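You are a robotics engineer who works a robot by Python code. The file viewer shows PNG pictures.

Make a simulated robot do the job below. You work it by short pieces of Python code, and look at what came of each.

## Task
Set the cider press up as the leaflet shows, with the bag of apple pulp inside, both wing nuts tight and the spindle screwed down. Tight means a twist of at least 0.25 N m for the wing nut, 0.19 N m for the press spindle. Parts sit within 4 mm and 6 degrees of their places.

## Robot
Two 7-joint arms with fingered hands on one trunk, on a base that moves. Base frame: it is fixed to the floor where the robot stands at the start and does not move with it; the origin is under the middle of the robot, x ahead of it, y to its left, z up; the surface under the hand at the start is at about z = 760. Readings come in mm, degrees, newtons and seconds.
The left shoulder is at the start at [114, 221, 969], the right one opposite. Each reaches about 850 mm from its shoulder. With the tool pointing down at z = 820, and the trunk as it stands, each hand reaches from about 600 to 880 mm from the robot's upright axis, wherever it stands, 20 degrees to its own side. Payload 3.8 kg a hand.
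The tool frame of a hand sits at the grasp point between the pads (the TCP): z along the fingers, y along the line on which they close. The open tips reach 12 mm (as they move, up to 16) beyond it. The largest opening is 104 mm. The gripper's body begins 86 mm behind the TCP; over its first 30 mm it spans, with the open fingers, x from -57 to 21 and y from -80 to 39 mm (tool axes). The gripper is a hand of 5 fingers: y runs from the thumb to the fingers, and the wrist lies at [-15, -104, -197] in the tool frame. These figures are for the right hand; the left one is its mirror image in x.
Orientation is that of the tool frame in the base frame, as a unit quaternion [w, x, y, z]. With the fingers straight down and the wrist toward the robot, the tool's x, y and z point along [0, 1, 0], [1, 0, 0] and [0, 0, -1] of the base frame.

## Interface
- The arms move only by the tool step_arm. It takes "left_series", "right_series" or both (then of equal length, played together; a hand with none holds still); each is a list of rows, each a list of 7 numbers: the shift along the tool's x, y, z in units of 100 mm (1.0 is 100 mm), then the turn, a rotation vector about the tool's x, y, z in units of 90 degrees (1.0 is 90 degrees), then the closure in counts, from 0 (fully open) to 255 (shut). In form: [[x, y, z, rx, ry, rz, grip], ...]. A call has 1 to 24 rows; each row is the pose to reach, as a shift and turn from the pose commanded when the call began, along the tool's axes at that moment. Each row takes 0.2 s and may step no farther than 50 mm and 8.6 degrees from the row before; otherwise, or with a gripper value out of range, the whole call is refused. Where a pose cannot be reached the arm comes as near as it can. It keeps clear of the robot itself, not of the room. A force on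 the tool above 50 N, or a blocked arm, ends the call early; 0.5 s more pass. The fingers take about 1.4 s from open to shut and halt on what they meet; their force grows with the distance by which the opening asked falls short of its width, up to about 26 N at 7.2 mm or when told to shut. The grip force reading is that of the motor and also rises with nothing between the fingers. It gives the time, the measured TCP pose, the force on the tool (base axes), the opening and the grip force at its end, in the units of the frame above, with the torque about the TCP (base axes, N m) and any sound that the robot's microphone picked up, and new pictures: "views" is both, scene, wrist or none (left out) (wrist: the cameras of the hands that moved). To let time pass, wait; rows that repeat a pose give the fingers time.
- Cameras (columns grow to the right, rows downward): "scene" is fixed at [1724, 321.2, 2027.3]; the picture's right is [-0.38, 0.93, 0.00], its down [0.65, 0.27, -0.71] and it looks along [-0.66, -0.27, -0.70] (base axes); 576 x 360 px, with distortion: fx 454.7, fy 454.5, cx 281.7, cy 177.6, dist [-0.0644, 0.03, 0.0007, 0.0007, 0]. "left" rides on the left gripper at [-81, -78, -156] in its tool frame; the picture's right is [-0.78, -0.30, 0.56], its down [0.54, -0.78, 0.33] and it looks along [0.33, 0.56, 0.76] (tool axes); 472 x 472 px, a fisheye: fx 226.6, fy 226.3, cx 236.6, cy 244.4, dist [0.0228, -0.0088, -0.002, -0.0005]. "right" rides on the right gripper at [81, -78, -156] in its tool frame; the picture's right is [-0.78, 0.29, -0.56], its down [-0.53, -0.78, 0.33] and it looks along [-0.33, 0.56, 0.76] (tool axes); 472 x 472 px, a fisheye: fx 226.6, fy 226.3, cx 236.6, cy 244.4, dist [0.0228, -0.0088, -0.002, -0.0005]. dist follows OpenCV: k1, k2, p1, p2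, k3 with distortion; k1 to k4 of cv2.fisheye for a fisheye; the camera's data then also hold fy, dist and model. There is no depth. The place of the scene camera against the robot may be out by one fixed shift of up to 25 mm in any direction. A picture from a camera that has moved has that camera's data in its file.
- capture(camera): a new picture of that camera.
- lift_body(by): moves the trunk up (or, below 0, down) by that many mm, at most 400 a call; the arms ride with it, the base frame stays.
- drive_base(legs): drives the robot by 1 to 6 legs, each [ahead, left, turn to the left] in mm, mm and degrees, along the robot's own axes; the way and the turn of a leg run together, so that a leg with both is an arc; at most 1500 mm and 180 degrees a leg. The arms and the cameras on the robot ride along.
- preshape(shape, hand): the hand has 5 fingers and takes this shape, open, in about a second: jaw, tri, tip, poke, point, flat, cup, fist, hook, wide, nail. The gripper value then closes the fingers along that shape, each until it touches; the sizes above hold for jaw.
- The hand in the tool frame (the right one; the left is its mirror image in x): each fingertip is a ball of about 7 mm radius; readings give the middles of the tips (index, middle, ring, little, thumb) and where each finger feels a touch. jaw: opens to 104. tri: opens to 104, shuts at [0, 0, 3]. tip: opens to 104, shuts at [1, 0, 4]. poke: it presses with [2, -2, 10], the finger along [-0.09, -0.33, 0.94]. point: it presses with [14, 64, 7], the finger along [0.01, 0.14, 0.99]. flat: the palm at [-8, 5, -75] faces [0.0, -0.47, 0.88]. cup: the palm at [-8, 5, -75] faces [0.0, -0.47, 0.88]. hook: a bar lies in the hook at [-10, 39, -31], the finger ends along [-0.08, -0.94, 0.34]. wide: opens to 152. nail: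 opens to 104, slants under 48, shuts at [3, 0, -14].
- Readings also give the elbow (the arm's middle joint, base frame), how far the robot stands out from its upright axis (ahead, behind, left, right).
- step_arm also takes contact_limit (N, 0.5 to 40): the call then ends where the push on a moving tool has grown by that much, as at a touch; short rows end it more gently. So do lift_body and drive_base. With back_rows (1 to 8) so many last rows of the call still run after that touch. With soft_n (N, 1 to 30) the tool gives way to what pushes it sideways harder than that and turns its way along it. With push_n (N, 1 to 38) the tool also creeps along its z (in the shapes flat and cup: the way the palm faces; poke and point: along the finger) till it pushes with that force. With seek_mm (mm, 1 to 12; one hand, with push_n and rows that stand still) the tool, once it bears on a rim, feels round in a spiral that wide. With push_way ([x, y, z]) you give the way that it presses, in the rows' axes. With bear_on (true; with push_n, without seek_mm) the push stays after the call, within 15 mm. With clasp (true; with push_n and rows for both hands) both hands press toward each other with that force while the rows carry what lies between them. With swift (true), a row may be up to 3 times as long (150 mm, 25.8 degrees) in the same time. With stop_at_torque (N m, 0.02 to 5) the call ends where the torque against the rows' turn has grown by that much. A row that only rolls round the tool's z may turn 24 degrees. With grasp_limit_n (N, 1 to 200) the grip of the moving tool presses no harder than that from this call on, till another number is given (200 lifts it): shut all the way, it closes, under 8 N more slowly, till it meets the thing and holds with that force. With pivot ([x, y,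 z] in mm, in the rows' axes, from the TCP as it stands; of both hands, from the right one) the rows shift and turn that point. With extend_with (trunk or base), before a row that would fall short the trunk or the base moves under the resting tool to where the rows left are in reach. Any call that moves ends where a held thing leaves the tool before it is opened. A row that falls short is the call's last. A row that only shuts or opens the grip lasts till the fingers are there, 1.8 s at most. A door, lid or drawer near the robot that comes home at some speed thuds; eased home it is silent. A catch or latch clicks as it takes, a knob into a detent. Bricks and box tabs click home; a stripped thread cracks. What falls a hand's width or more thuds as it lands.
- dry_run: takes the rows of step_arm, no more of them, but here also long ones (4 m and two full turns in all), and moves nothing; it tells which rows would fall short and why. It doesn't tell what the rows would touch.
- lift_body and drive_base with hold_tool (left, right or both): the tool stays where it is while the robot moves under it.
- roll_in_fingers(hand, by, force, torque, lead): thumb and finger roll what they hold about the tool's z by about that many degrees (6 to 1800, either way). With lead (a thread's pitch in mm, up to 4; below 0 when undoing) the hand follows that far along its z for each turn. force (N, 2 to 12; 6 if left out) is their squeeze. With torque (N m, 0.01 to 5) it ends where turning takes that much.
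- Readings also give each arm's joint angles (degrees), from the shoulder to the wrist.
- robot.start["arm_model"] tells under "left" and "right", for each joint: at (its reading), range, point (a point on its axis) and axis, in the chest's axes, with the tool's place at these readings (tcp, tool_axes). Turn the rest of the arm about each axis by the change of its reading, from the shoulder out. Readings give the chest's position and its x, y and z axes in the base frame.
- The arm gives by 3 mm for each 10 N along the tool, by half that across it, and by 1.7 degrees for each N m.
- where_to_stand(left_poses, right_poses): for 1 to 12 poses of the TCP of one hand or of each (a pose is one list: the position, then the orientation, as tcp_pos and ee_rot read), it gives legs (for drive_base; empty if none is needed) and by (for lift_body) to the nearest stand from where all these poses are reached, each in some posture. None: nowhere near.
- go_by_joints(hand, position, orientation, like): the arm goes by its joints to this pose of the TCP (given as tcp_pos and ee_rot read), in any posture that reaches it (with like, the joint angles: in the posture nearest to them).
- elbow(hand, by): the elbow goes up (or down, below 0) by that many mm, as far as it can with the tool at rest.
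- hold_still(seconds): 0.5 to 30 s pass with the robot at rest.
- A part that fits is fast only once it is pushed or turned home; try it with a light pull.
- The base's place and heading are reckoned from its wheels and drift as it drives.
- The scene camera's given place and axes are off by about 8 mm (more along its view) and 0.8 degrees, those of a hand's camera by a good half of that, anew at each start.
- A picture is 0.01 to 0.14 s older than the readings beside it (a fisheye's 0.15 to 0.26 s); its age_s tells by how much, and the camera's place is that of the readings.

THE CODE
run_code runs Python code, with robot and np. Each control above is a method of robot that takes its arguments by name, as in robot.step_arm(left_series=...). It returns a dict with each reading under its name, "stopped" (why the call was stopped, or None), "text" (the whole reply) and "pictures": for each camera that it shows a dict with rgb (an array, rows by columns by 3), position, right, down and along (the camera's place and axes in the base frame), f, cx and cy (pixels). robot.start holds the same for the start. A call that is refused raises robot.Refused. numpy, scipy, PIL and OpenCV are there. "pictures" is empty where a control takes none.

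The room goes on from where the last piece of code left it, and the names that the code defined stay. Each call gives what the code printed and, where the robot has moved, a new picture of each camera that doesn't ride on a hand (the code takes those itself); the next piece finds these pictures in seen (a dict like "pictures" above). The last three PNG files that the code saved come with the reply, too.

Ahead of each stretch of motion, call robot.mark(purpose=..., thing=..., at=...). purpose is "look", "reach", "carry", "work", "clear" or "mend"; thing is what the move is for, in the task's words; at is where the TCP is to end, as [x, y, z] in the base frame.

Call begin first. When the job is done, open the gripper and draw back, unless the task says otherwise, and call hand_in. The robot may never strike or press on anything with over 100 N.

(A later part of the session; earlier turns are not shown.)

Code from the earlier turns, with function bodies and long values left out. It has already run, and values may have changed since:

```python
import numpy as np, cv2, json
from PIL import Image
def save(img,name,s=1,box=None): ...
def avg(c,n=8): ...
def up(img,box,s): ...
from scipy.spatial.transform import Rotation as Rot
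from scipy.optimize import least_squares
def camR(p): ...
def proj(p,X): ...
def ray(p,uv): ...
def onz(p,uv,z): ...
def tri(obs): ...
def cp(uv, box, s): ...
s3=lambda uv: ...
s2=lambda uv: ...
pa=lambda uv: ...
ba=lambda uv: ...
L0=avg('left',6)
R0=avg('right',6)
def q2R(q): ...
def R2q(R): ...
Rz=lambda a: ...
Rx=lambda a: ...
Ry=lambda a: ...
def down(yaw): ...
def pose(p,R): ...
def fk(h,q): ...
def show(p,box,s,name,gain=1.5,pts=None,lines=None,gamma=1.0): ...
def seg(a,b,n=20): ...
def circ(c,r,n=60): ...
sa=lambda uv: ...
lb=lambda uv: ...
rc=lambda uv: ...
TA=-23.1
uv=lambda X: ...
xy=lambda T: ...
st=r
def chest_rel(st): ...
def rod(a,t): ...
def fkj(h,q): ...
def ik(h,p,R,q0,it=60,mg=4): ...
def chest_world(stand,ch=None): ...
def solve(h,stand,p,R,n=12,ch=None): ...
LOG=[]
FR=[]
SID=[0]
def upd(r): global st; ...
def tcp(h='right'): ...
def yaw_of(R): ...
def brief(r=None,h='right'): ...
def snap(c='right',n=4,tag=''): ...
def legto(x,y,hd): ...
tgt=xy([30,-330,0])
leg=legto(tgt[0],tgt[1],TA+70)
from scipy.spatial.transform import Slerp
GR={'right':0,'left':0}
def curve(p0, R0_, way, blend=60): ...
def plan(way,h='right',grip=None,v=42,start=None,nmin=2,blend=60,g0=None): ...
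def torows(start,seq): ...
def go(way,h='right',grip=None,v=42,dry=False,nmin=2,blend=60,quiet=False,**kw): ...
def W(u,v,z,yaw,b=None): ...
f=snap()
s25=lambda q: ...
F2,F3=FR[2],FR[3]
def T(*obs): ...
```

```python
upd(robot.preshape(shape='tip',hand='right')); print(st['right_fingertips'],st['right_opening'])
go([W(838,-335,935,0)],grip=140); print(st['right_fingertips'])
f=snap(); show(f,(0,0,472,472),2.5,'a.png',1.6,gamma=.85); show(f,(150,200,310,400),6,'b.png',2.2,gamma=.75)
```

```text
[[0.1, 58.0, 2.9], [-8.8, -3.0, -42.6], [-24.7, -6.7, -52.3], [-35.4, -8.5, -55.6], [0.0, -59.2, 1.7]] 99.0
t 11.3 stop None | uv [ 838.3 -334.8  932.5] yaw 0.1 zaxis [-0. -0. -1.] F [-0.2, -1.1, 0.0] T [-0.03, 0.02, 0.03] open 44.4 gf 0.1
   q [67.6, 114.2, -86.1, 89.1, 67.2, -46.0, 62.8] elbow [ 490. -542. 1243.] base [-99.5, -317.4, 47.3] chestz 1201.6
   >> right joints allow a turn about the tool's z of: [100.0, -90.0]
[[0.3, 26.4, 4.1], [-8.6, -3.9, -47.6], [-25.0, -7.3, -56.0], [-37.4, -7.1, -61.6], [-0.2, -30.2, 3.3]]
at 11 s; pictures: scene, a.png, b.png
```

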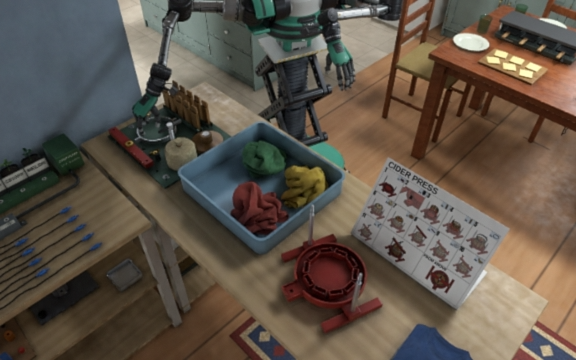

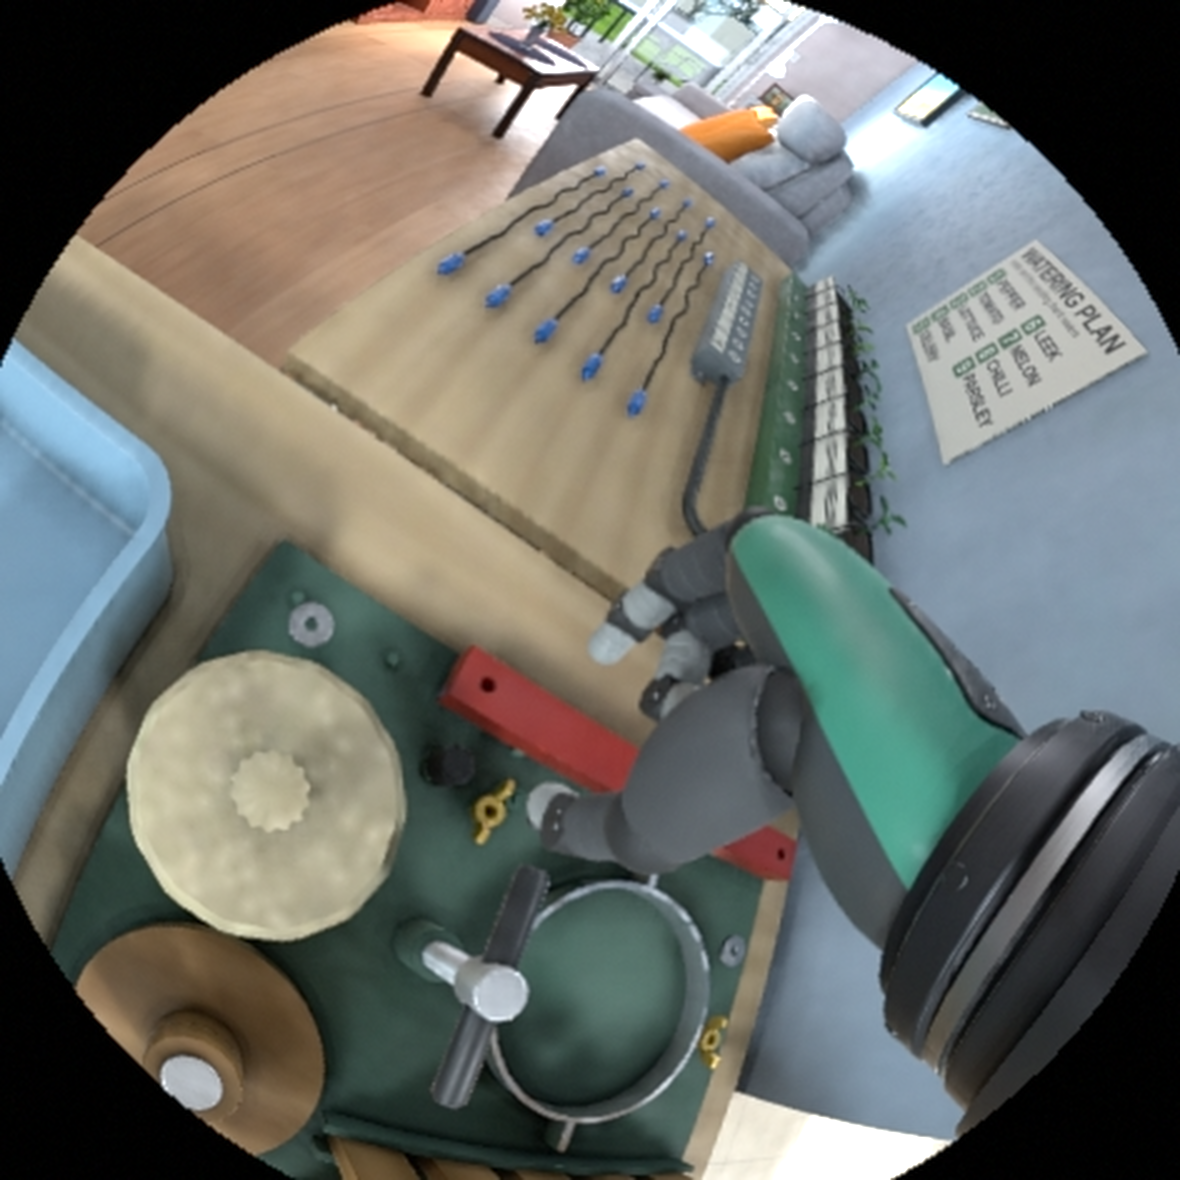

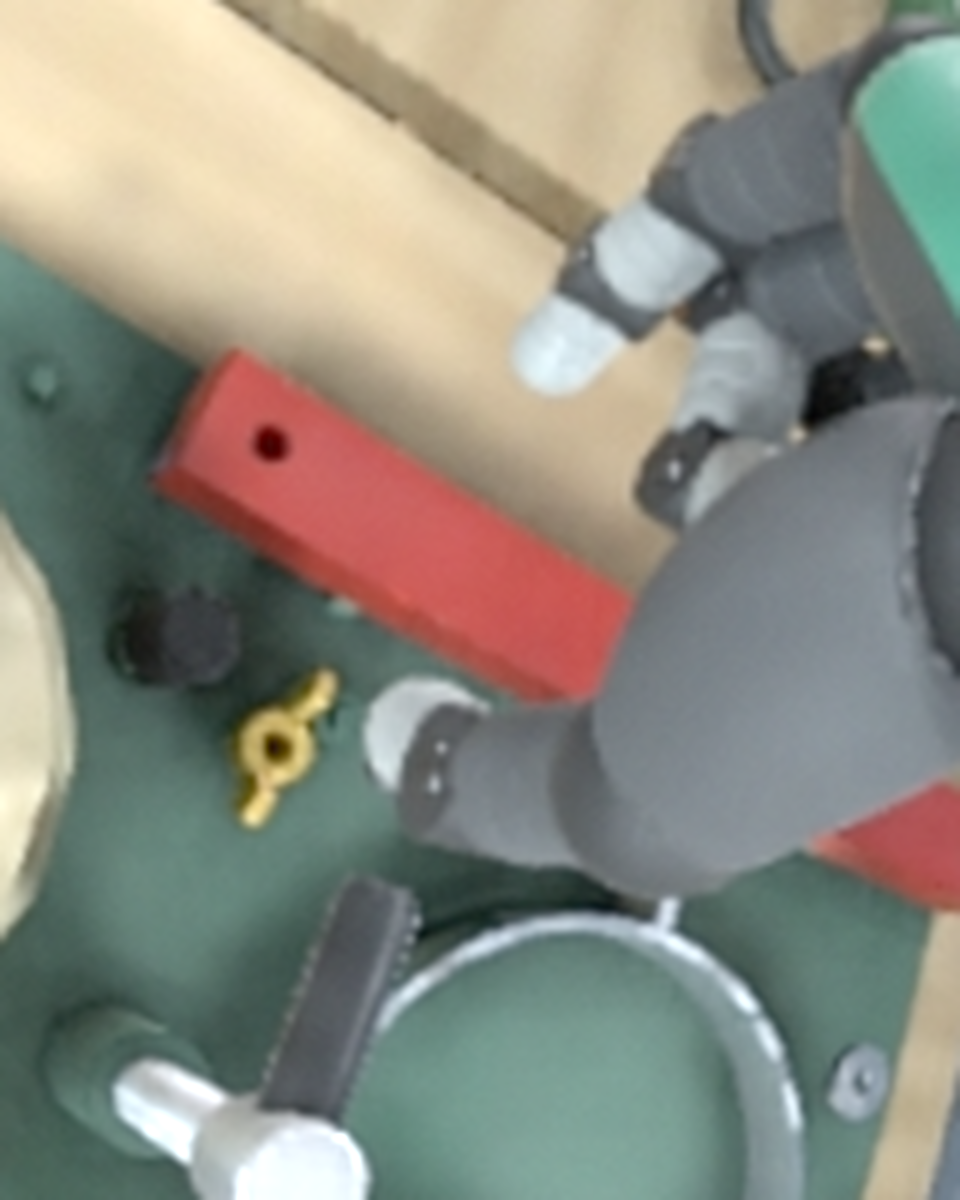

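```python
from scipy.sparse import lil_matrix
sift=cv2.SIFT_create(nfeatures=4000,contrastThreshold=0.012)
def handmask():
    m=np.zeros((472,472),np.uint8); cv2.circle(m,(237,244),250,255,-1)
    poly=np.array([(225,215),(300,195),(340,215),(420,280),(472,285),(472,472),(370,472),(345,400),(310,335),(250,360),(200,375),(190,340),(215,300)],np.int32)
    cv2.fillPoly(m,[poly],0); return m
HM=handmask()
def feats(f):
    if 'kp' not in f:
        g=cv2.cvtColor(np.clip(255*(f['f32']/255)**0.7,0,255).astype(np.uint8),cv2.COLOR_RGB2GRAY)
        g=cv2.resize(g,None,fx=2,fy=2,interpolation=cv2.INTER_CUBIC)
        k,d=sift.detectAndCompute(g,cv2.resize(HM,None,fx=2,fy=2,interpolation=cv2.INTER_NEAREST))
        f['kp']=(np.array([a.pt for a in k])-0.25+.5)/2-.5; d=np.sqrt(d/d.sum(1,keepdims=True)); f['des']=d.astype(np.float32); f['ks']=np.array([a.size/2 for a in k])
    return f['kp'],f['des']
CAL=np.zeros(6); DR={0:np.zeros(3),1:np.zeros(3)}   # camera correction (tool-frame shift mm, camera-frame rotvec deg); stand drift (dx,dy,dyaw)
def drift(d,piv):
    R=Rz(d[2]); return R,np.array([d[0],d[1],0])+piv-R@piv
PIV={0:np.array([500,-500,0.]),1:np.array([500,-500,0.])}
def cam(f,cal=None,d=None):
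    cal=CAL if cal is None else cal; d=DR.get(f['sid'],np.zeros(3)) if d is None else d
    Rc=camR(f)@Rot.from_rotvec(cal[3:6],degrees=True).as_matrix(); pc=f['position']+f['tR']@cal[:3]
    R,t=drift(d,PIV.get(f['sid'],np.zeros(3))); Rc=R@Rc; g=dict(f); g['position']=R@pc+t; g['right'],g['down'],g['along']=Rc.T
    return g
def match(a,b,tol=1.2,ratio=0.8):
    ka,da=feats(a);kb,db=feats(b); A,B=cam(a),cam(b)
    ra,rb=ray(A,ka),ray(B,kb); t=B['position']-A['position']; t/=np.linalg.norm(t)
    n=np.cross(ra,t); n/=np.linalg.norm(n,axis=1)[:,None]
    ep=np.degrees(np.abs(n@rb.T)); D=np.sqrt(np.maximum(2-2*da@db.T,0))
    ok=(ep<tol)&((ra@t)[:,None]>(rb@t)[None,:]-0.005)
    D=np.where(ok,D,9); j=D.argmin(1); i=np.arange(len(ka)); Ds=np.sort(D,1)
    m=(Ds[:,0]<0.38)&(Ds[:,0]<ratio*Ds[:,1])&(D.argmin(0)[j]==i)
    return list(zip(i[m],j[m]))
def tracks(ids,pairs=None,**kw):
    par={}
    def find(x):
        while par.setdefault(x,x)!=x: x=par[x]
        return x
    for a,b in (pairs or [(a,b) for a in ids for b in ids if a<b]):
        M=match(FR[a],FR[b],**kw)
        for i,j in M: par[find((a,i))]=find((b,j))
    G={}
    for x in list(par): G.setdefault(find(x),[]).append(x)
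    return [[(a,FR[a]['kp'][i]) for a,i in g] for g in G.values() if len(set(a for a,_ in g))==len(g)]
def resid_tracks(TR,cams):
    # angular residuals (px) after linear triangulation, vectorised
    fi=np.array([a for t in TR for a,_ in t]); px=np.array([p for t in TR for _,p in t]); ti=np.array([k for k,t in enumerate(TR) for _ in t])
    d=np.zeros((len(fi),3)); o=np.zeros((len(fi),3)); e1=np.zeros((len(fi),3))
    for a in set(fi):
        m=fi==a; d[m]=ray(cams[a],px[m]); o[m]=cams[a]['position']; e1[m]=cams[a]['right']
    M=np.eye(3)-d[:,:,None]*d[:,None,:]; w=np.ones(len(fi))
    for it in range(2):
        A=np.zeros((len(TR),3,3));b=np.zeros((len(TR),3))
        np.add.at(A,ti,M*w[:,None,None]); np.add.at(b,ti,np.einsum('nij,nj->ni',M,o)*w[:,None])
        X=np.linalg.solve(A+1e-12*np.eye(3)*w.mean(),b[:,:,None])[:,:,0]; v=X[ti]-o; dist=np.linalg.norm(v,axis=1); w=1e5/np.maximum(dist,100)**2
    v/=dist[:,None]; e1=e1-d*(e1*d).sum(1)[:,None]; e1/=np.linalg.norm(e1,axis=1)[:,None]; e2=np.cross(d,e1)
    return 226.6*np.c_[(v*e1).sum(1),(v*e2).sum(1)],X,ti
ids=[0,2,3,4]; TR=tracks(ids); print(len(TR),np.bincount([len(t) for t in TR]))
man=[[(0,s2((422,545))),(2,s25((485,948))),(3,s25((335,737))),(4,s25((191,1083)))],
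[(2,s25((703,981))),(3,s25((611,651))),(4,s25((488,684)))],[(2,s25((646,1021))),(3,s25((576,723))),(4,s25((490,811)))],
[(3,s25((746,879))),(4,s25((781,854)))],[(3,s25((642,986))),(4,s25((712,1041)))],[(2,s25((636,1056))),(3,s25((566,761))),(4,s25((500,992)))]]
def fun(x):
    cams={a:cam(FR[a],x[:6],x[6:9] if FR[a]['sid']==0 else np.zeros(3)) for a in ids}
    r,X,ti=resid_tracks(TR+man*2,cams)
    return np.r_[r.ravel(),x[:3]/4*.3,x[3:6]/.4*.3,x[6:8]/8*.3,x[8]/.6*.3]
sol=least_squares(fun,np.zeros(9),loss='cauchy',f_scale=.3,diff_step=None,x_scale=[1,1,1,.1,.1,.1,1,1,.1]); print(sol.x,np.median(np.abs(fun(np.zeros(9)))),np.median(np.abs(sol.fun)))
print(np.sqrt(np.diag(np.linalg.inv(sol.jac.T@sol.jac)))*.2)
CAL=sol.x[:6].copy(); DR[0]=sol.x[6:9].copy()
r_,X,ti=resid_tracks(man,{a:cam(FR[a]) for a in ids}); print(uv(X)); print(np.abs(r_).max())
g=cam(FR[4]); tips=np.array(st['right_fingertips'])@g['tR'].T+g['tp']
show(g,(190,220,300,350),8,'a.png',1.8,pts=tips,gamma=.8)
```

```text
805 [  0   0 627 159  19]
[ 0.18 -0.73  0.    0.06 -0.08  0.08  0.22  0.51  0.15] 0.2101331098251395 0.14998283972738585
[0.43 0.44 2.66 0.05 0.04 0.06 0.4  0.51 0.01]
[[ 631.37 -272.31  822.36]
 [ 885.77 -332.48  801.03]
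 [ 824.39 -369.28  783.14]
 [ 880.39 -603.62  799.58]
 [ 725.74 -595.48  784.29]
 [ 737.49 -364.35  879.53]]
1.2473008069181193
at 11 s; pictures: a.png
```

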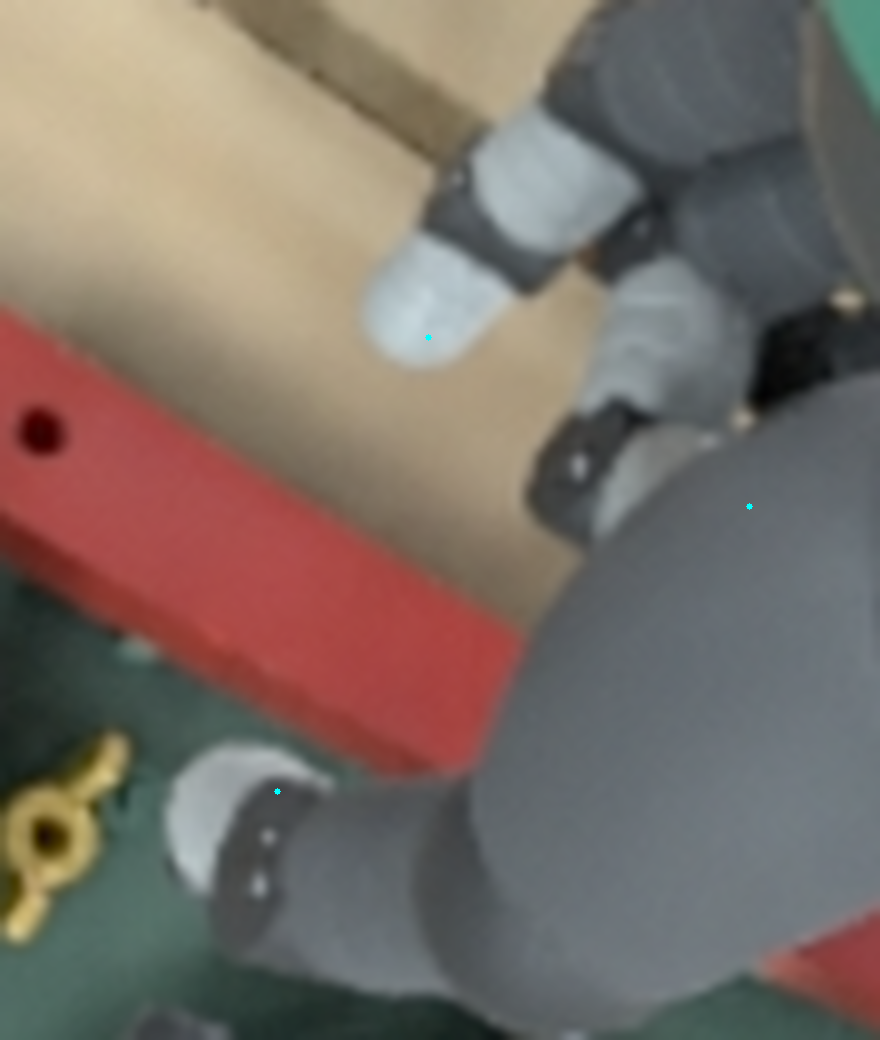

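```python
def vview(g,X,half=30,n=400,gain=1.5,gamma=.8,up_=(0,0,1)):
    # virtual pinhole view of camera g centred on world point X, half-width in mm at X; returns image and virtual camera
    X=np.array(X,float); a=X-g['position']; D=np.linalg.norm(a); a/=D
    rt=np.cross(a,up_)
    if np.linalg.norm(rt)<0.05: rt=np.array(g['right'])-a*(a@g['right'])
    rt/=np.linalg.norm(rt); dn=np.cross(a,rt); fo=n/2*D/half
    vc=dict(position=g['position'],right=rt,down=dn,along=a,f=fo,fy=fo,cx=(n-1)/2,cy=(n-1)/2,dist=np.zeros(5),model='radial')
    jj,ii=np.meshgrid(np.arange(n),np.arange(n)); pts=g['position']+a+((jj.ravel()-vc['cx'])[:,None]*rt+(ii.ravel()-vc['cy'])[:,None]*dn)/fo
    m=proj(g,pts).astype(np.float32).reshape(n,n,2)
    im=cv2.remap(g['f32'],m[...,0],m[...,1],cv2.INTER_LANCZOS4)
    im=np.clip(255*(np.clip(im,0,255)/255*gain)**gamma,0,255).astype(np.uint8)
    return im,vc
def draw(im,vc,lines=(),pts=None,col=(0,255,255)):
    for L in lines: cv2.polylines(im,[np.round(proj(vc,L)*16).astype(np.int32)],False,col,1,cv2.LINE_AA,4)
    if pts is not None:
        for q in proj(vc,pts): cv2.circle(im,tuple(int(round(v)) for v in q),2,col,-1)
    return im
VC=[]
def multi(gs,X,half=30,n=450,name='a.png',lines=(),pts=None,cols=3,**kw):
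    global VC; VC=[]; ims=[]
    for k,g in enumerate(gs):
        Xk=X[k] if np.ndim(X)==2 else X
        im,vc=vview(g,Xk,half,n,**kw); VC.append(vc); ims.append(draw(im,vc,lines,pts))
    cols=min(cols,len(ims))
    while len(ims)%cols: ims.append(np.zeros_like(ims[0]))
    Image.fromarray(np.vstack([np.hstack(ims[i:i+cols]) for i in range(0,len(ims),cols)])).save(name)
    for k,vc in enumerate(VC): vc['cx']+=n*(k%cols); vc['cy']+=n*(k//cols)
r_,X,ti=resid_tracks(TR,{a:cam(FR[a]) for a in ids}); Xt=uv(X); m=(Xt[:,0]>350)&(Xt[:,0]<1030)&(abs(Xt[:,2]-760)<15); print(np.sort(Xt[m,2]).round(1))
multi([cam(FR[i]) for i in (2,3,4)],xy([841,-335,785]),35,500,gain=5,gamma=.8)
```

```text
[747.6 753.6 756.4 759.3 760.2 760.4 763.2 763.3 763.6 764.2 764.5 764.7 764.7 765.  765.4 765.8 766.2 766.8 772.3 772.4 773.3 773.7 773.8 774.2]
at 11 s; pictures: a.png
```

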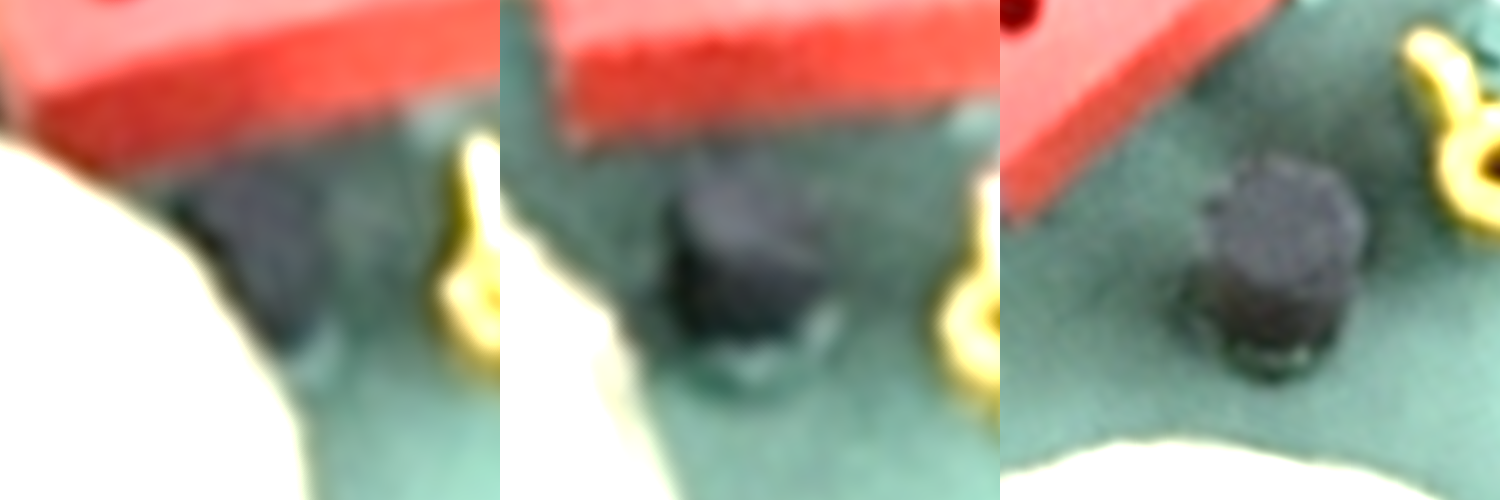

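```python
X,e=tri([(VC[1],(752,200)),(VC[2],(1283,221))]); print(uv(X),e)
multi([cam(FR[i]) for i in (2,3,4)],xy([841,-335,785]),35,500,gain=5,gamma=.8,lines=[circ(X,10.5),circ(X-[0,0,18],10.5)])
print(uv(onz(VC[1],(755,390),765)),uv(onz(VC[2],(1278,382),765)))
```

```text
[ 834.92 -334.8   805.58] [0.56 0.56]
[ 830.58 -334.08  765.  ] [ 828.85 -328.63  765.  ]
at 11 s; pictures: a.png
```

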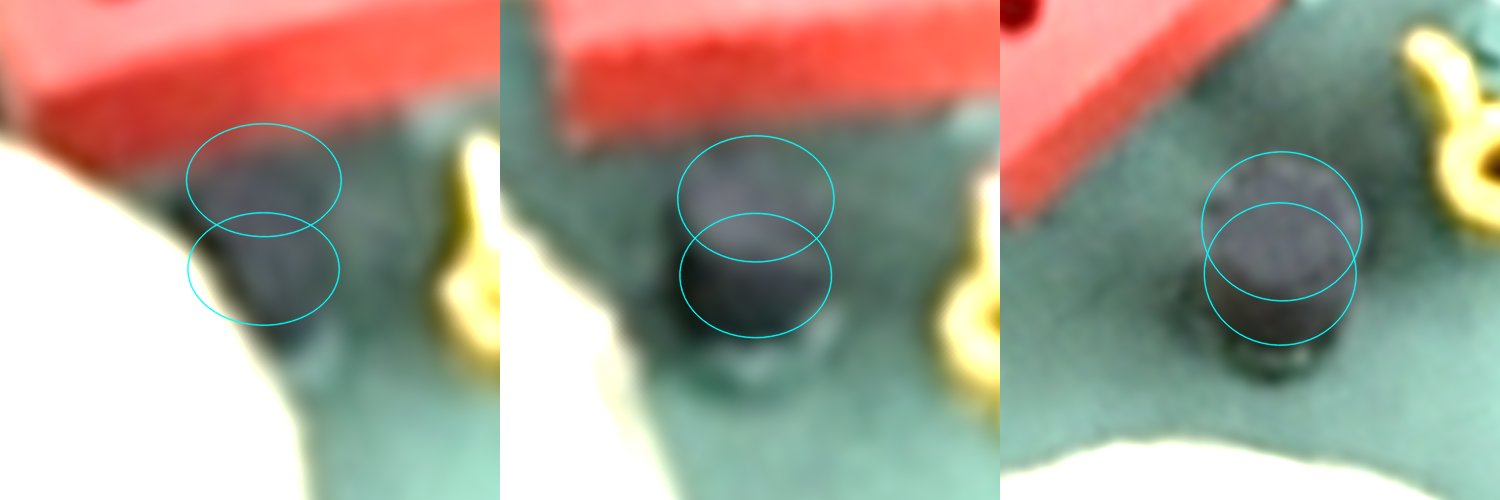

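```python
go([W(836,-335.5,880,-10),W(836,-335.5,835,-10)],grip=160,v=30); print(st['right_fingertips'])
f=snap(); show(f,(0,0,472,472),2.5,'b.png',1.6,gamma=.85)
multi([cam(FR[i]) for i in (3,4,5)],xy([836,-335,795]),35,500,gain=5,gamma=.8,lines=[circ(xy([835.5,-335.5,802]),10)])
```

```text
t 12.9 stop None | uv [ 834.3 -336.5  835. ] yaw -10.1 zaxis [-0.  0. -1.] F [0.5, -0.1, -0.1] T [0.04, 0.01, -0.03] open 39.8 gf 0.1
   q [63.0, 104.0, -95.9, 82.8, 57.2, -41.5, 87.1] elbow [ 517. -502. 1219.] base [-99.5, -317.4, 47.3] chestz 1201.6
   >> right joints allow a turn about the tool's z of: [90.0, -30.0]
[[0.1, 26.1, 4.3], [-8.8, -4.5, -46.7], [-25.0, -7.3, -56.0], [-36.1, -7.3, -61.7], [-0.2, -27.3, 3.1]]
at 13 s; pictures: scene, b.png, a.png
```

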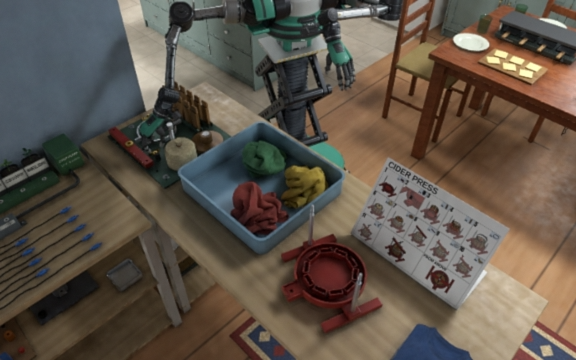

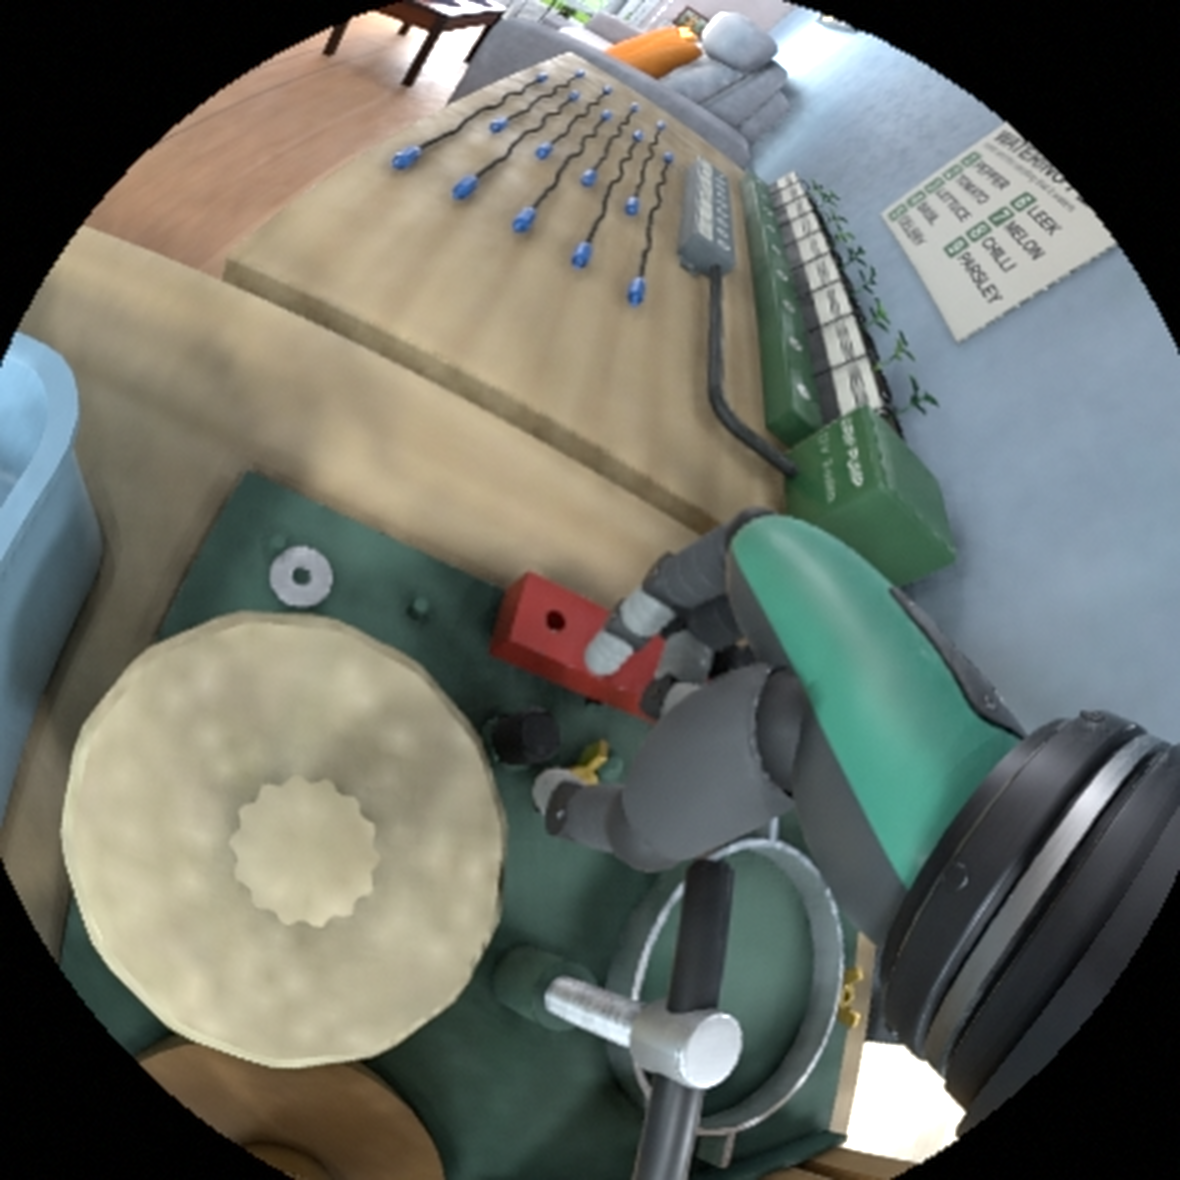

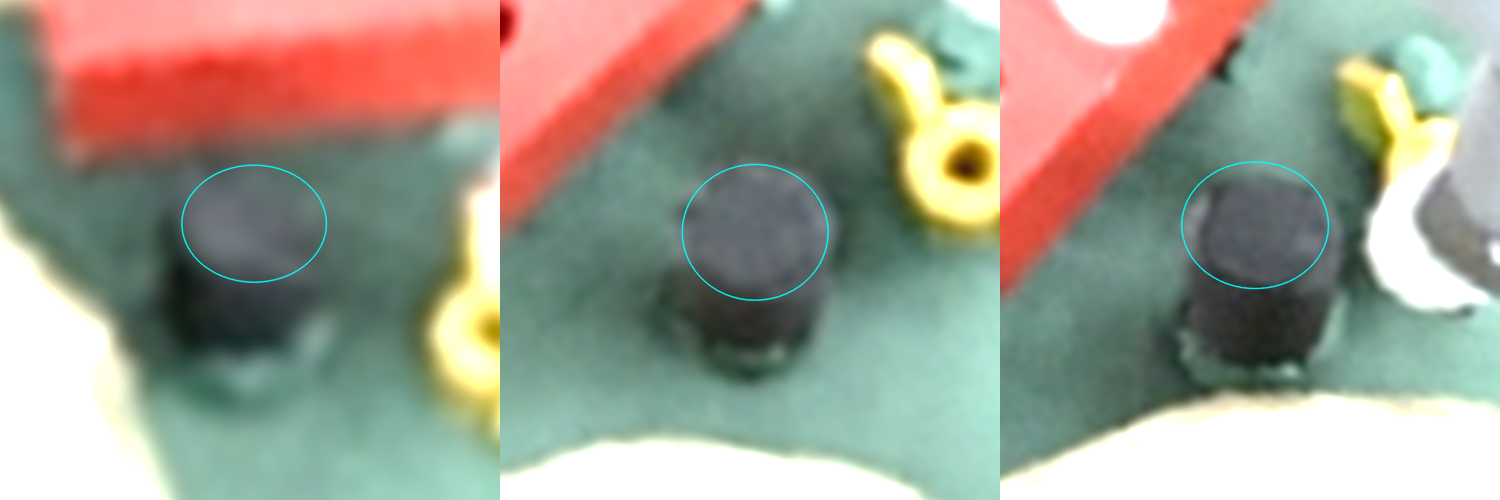

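```python
X,e=tri([(VC[0],(252,228)),(VC[1],(758,230)),(VC[2],(1262,232))]); B=uv(X); print(B,e)
go([W(B[0],B[1],B[2]-4,-10)],v=15,contact_limit=4)
f=snap(tag='bung open')
def grip(g,h='right',n=1,quiet=False,**kw):
    r=upd(robot.step_arm(**{h+'_series':[[0,0,0,0,0,0,int(g)]]*n},**kw)); GR[h]=int(g)
    if not quiet: brief(r,h); print('   tips',r[h+'_fingertips'][0],r[h+'_fingertips'][1],r[h+'_fingertips'][4])
    return r
show(f,(170,220,310,380),6,'a.png',3,gamma=.8)
```

```text
[ 834.7  -335.42  801.78] [0.28 0.8  0.73]
t 14.9 stop None | uv [ 836.2 -336.7  799.6] yaw -9.9 zaxis [ 0.   -0.01 -1.  ] F [-0.2, 0.9, 1.5] T [-0.03, -0.03, 0.02] open 38.8 gf 0.2
   q [60.8, 99.4, -99.3, 78.9, 54.2, -37.6, 93.0] elbow [ 526. -485. 1206.] base [-99.5, -317.4, 47.3] chestz 1201.6
   >> right_touch: [[2.5, 34.2, 1.3], -, -, -, -]
   >> right joints allow a turn about the tool's z of: [80.0, -20.0]
at 15 s; pictures: scene, a.png
```

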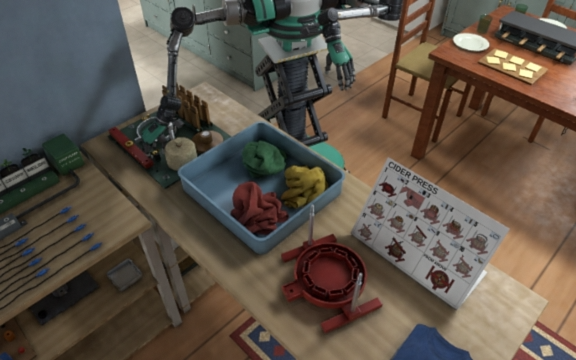

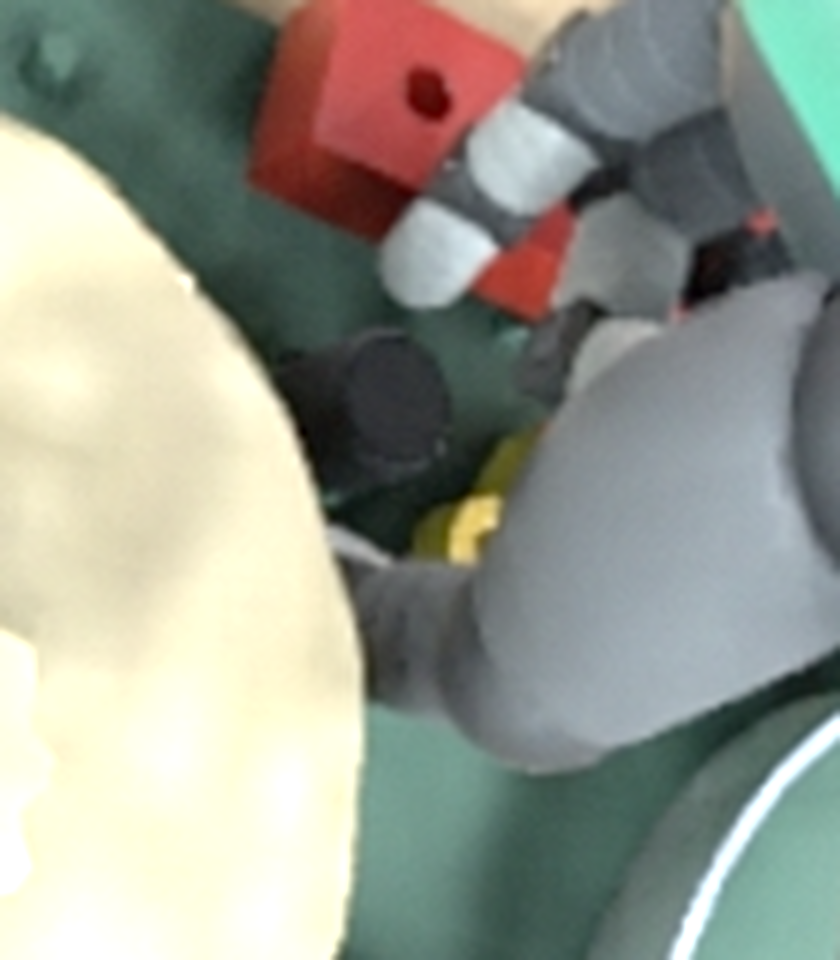

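```python
grip(255,grasp_limit_n=14)
def rel(du=0,dv=0,dz=0,dyaw=0,b=None,h='right'):
    p,R=tcp(h); return (p+xy([du,dv,dz]),Rz(dyaw)@R)+(() if b is None else (b,))
f=snap(tag='bung held')
robot.mark(purpose='carry',thing='bung',at=[990,85,830])
go([rel(dz=30)],v=12)
f=snap(tag='bung lifted'); show(f,(170,220,310,380),6,'a.png',3,gamma=.8)
```

```text
t 16.4 stop None | uv [ 835.6 -337.1  799.2] yaw -9.9 zaxis [ 0. -0. -1.] F [0.2, 0.0, 0.7] T [0.02, 0.01, -0.02] open 19.9 gf 14.3
   q [60.8, 99.2, -99.3, 78.7, 54.4, -37.5, 92.8] elbow [ 525. -482. 1205.] base [-99.5, -317.4, 47.3] chestz 1201.6
   >> right_touch: [[1.1, 10.6, 3.5], -, -, -, [-0.3, -10.9, 3.4]]
   >> right joints allow a turn about the tool's z of: [80.0, -20.0]
   tips [0.5, 13.6, 3.4] [-9.3, -4.2, -49.1] [0.2, -17.3, 2.9]
t 17.7 stop None | uv [ 836.9 -336.3  829. ] yaw -10.1 zaxis [ 0. -0. -1.] F [0.6, -0.9, -0.1] T [0.01, -0.02, 0.0] open 19.5 gf 14.7
   q [68.1, 102.7, -101.2, 81.6, 55.2, -41.4, 88.1] elbow [ 518. -498. 1211.] base [-99.5, -317.4, 47.3] chestz 1203.4
   >> right_touch: [[1.1, 10.2, 2.8], -, -, -, [-0.9, -10.8, 1.5]]
   >> right joints allow a turn about the tool's z of: [80.0, -20.0]
at 18 s; pictures: scene, a.png
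```

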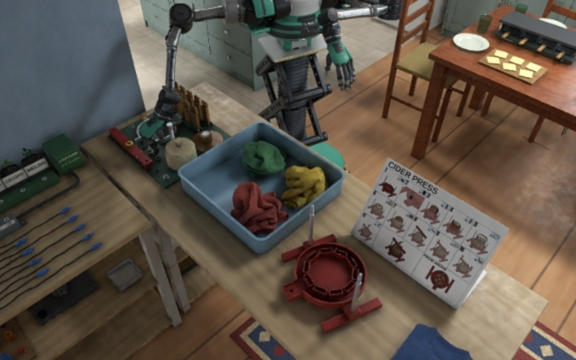

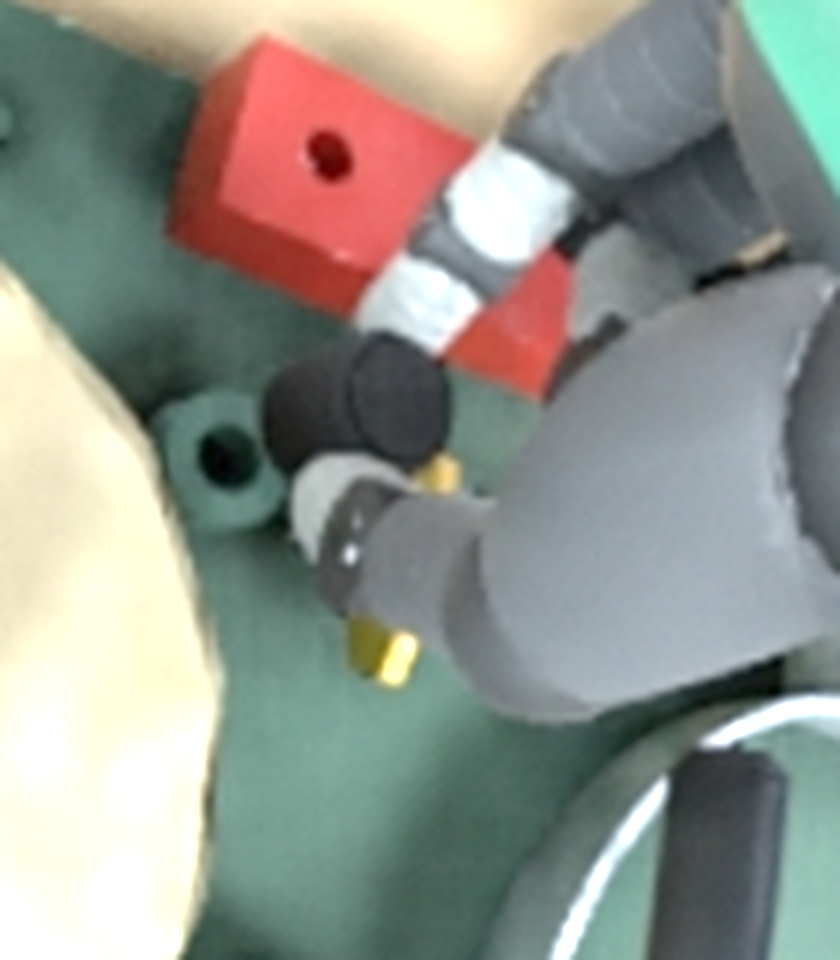

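```python
go([rel(dz=90),W(810,-336,1050,15)],blend=50)
f=snap(tag='mat high')
def base_uv(): 
    x,y,h=st['robot x, y, heading']; b=uv([x,y,0]); return np.array([b[0],b[1],h-TA])
def drive(u,v,hd=70):
    t=xy([u,v,0]); upd(robot.drive_base(legs=[legto(t[0],t[1],hd+TA)])); SID[0]+=1
    p,_=tcp(); PIV[SID[0]]=np.array([p[0],p[1],0]); DR[SID[0]]=np.zeros(3); brief(); print('base',base_uv(),'sid',SID[0])
drive(30,370)
f=snap(tag='press high'); show(f,(0,0,472,472),2.5,'a.png',1.6,gamma=.85)
```

```text
t 19.6 stop None | uv [ 810.1 -338.7 1052.3] yaw 14.8 zaxis [ 0.  0. -1.] F [1.1, -0.5, 0.2] T [0.0, -0.02, -0.02] open 19.5 gf 13.7
   q [73.9, 125.3, -73.6, 96.0, 81.9, -55.4, 34.4] elbow [ 450. -582. 1256.] base [-99.5, -317.3, 47.3] chestz 1200.8
   >> right_touch: [[1.2, 9.7, 3.0], -, -, -, [-0.4, -10.9, 2.4]]
   >> right joints allow a turn about the tool's z of: [90.0, -100.0]
t 25.1 stop None | uv [ 809.4  388.5 1057.5] yaw 16.0 zaxis [ 0.    0.01 -1.  ] F [-0.2, 0.3, -0.6] T [-0.01, 0.01, -0.01] open 18.7 gf 13.8
   q [74.0, 125.2, -73.8, 95.9, 82.1, -55.1, 34.2] elbow [ 455.  141. 1257.] base [180.7, 340.5, 48.4] chestz 1205.7
   >> right_touch: [[1.1, 9.9, 3.6], -, -, -, [0.5, -10.7, 2.4]]
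base [ 32.62 384.09  71.5 ] sid 2
at 25 s; pictures: scene, a.png
```

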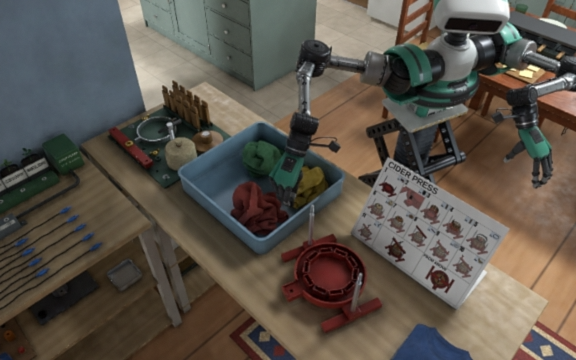

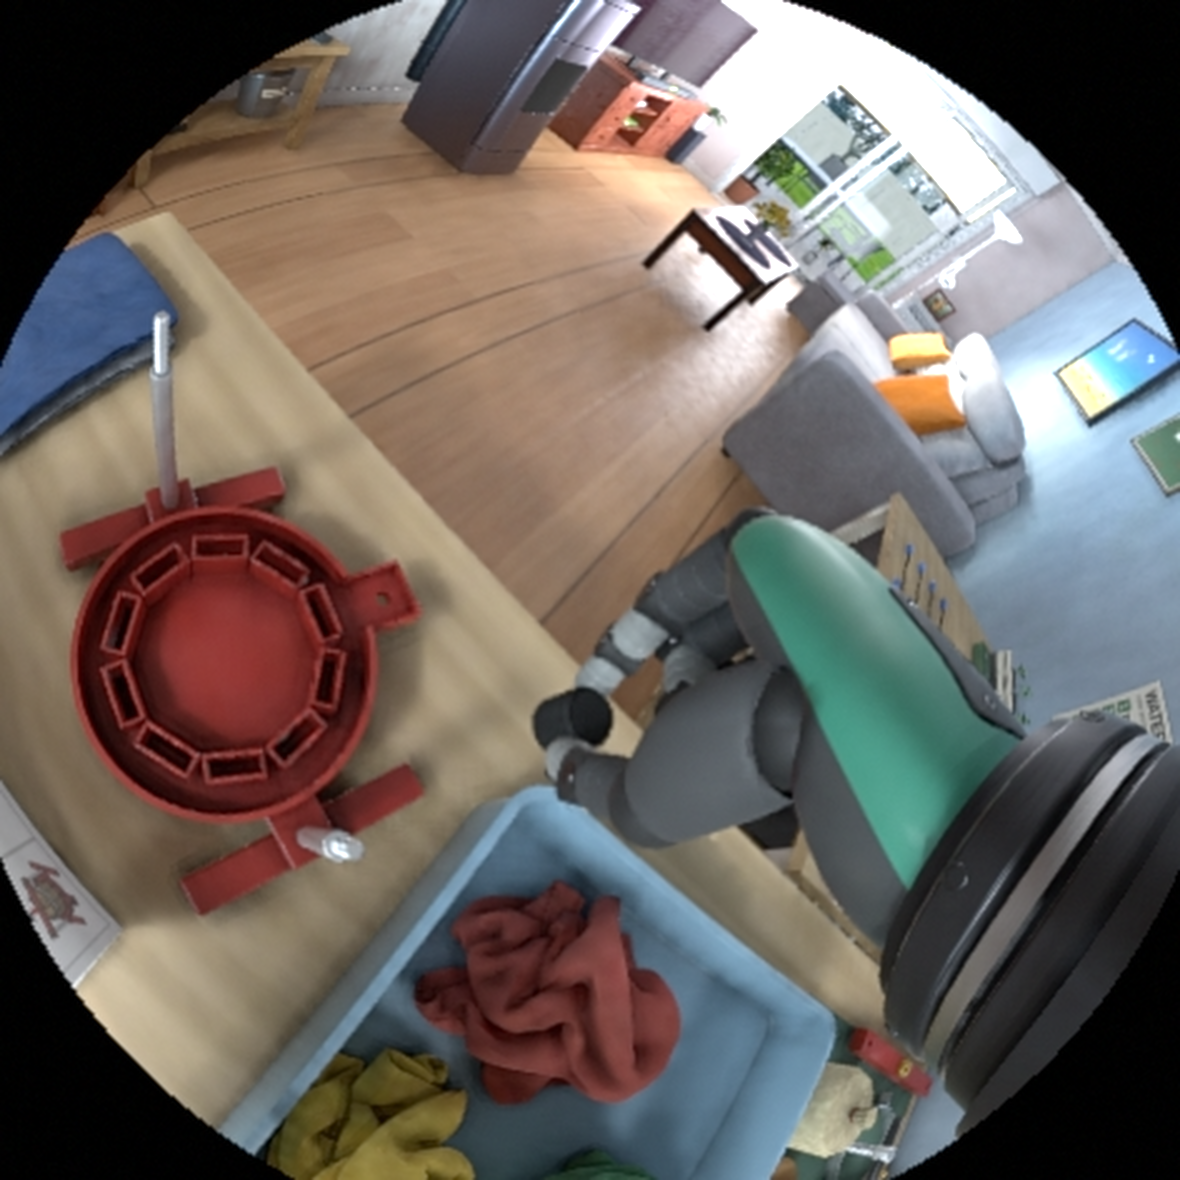

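```python
g=cam(FR[-1]); print(len(FR)-1)
G0=cam(FR[0]);G2=cam(FR[2]);G3=cam(FR[3])
print('hole',T((g,s25((383,599))),(G2,s25((683,386))),(G3,s25((296,134))),(G0,s2((277,131)))))
print('rodR',T((g,s25((341,847))),(G0,s2((241,63))),(G2,s25((676,279)))))
print('rodL',T((g,s25((162,316))),(G0,s2((229,41))),(G2,s25((708,228)))))
show(g,(15,110,185,380),5,'a.png',2.0,gamma=.8)
```

```text
10
hole (array([901.3, 492.4, 796.4]), array([4.1, 1.2, 3.6, 1. ]))
rodR (array([727.5, 412.3, 982.7]), array([3.1, 0.8, 2.4]))
rodL (array([838.1, 702.7, 944.2]), array([ 4. , 27.5, 25.3]))
at 25 s; pictures: a.png
```

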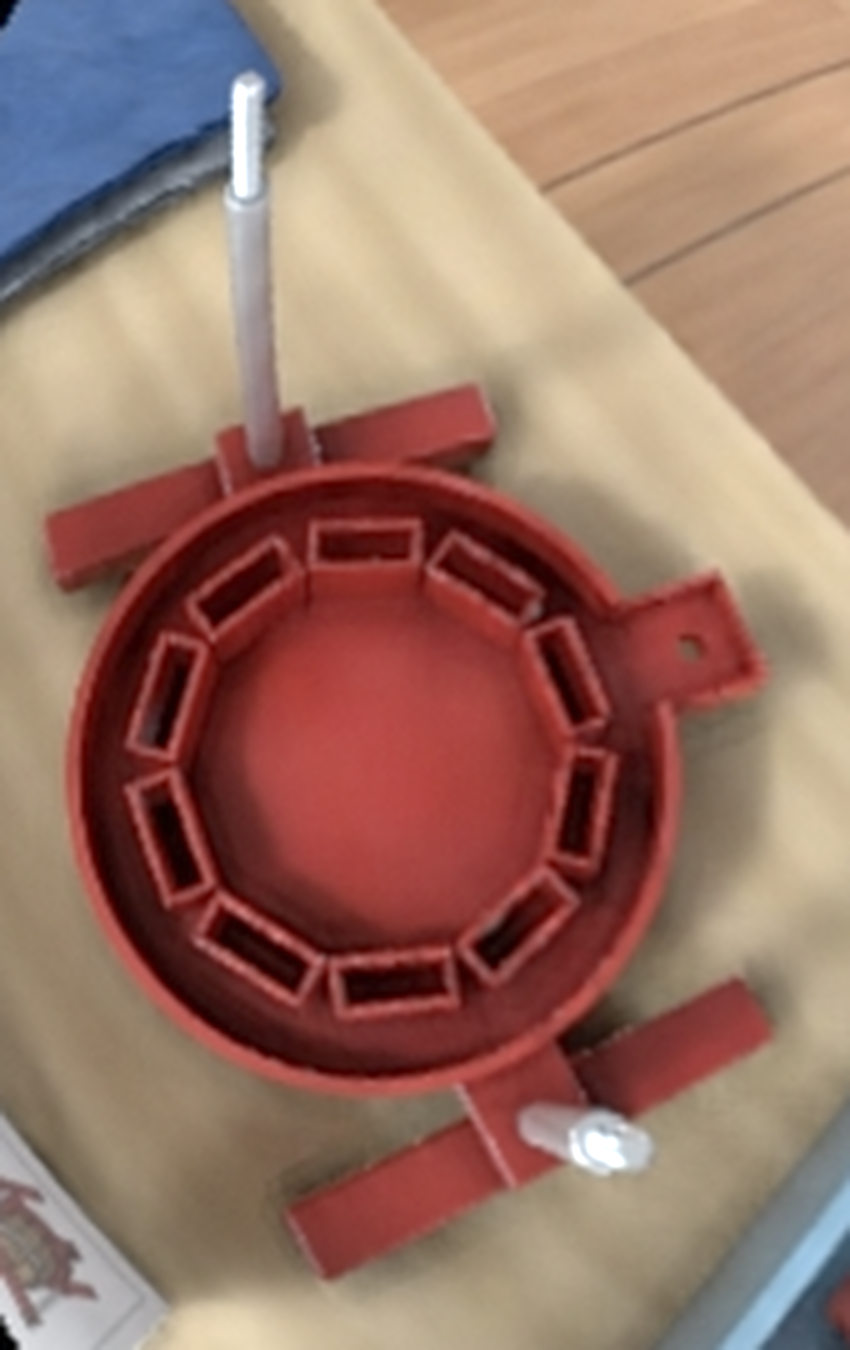

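```python
go([W(885,460,1020,8),W(900,490,950,5)])
f=snap(tag='spout1'); show(f,(0,0,472,472),2.5,'a.png',1.6,gamma=.85)
go([W(900,490,875,5)],v=30)
f=snap(tag='spout2'); show(f,(0,0,472,472),2.5,'b.png',1.6,gamma=.85)
multi([cam(FR[i]) for i in (10,11,12)],xy([901,492,797]),40,500,'c.png',gain=2.2,gamma=.8)
```

```text
t 27.6 stop None | uv [902.1 490.  948.4] yaw 4.9 zaxis [ 0.  0. -1.] F [0.3, -1.0, -0.6] T [0.02, 0.0, -0.01] open 18.7 gf 14.2
   q [64.1, 92.4, -71.1, 63.6, 68.9, -52.2, 49.2] elbow [ 537.  270. 1196.] base [180.8, 340.4, 48.4] chestz 1205.3
   >> right_touch: [[0.9, 10.6, 2.8], -, -, -, [-0.7, -11.9, 2.9]]
   >> right joints allow a turn about the tool's z of: [60.0, -60.0]
t 28.7 stop None | uv [899.8 490.3 876.5] yaw 5.4 zaxis [ 0. -0. -1.] F [0.4, -0.1, 0.6] T [0.0, -0.02, 0.0] open 18.7 gf 14.1
   q [57.6, 88.2, -75.9, 59.4, 70.3, -42.1, 53.6] elbow [ 543.  287. 1180.] base [180.8, 340.4, 48.4] chestz 1205.3
   >> right_touch: [[0.8, 10.9, 3.3], -, -, -, [0.3, -11.2, 2.9]]
   >> right joints allow a turn about the tool's z of: [50.0, -20.0]
at 29 s; pictures: scene, a.png, b.png, c.png
```

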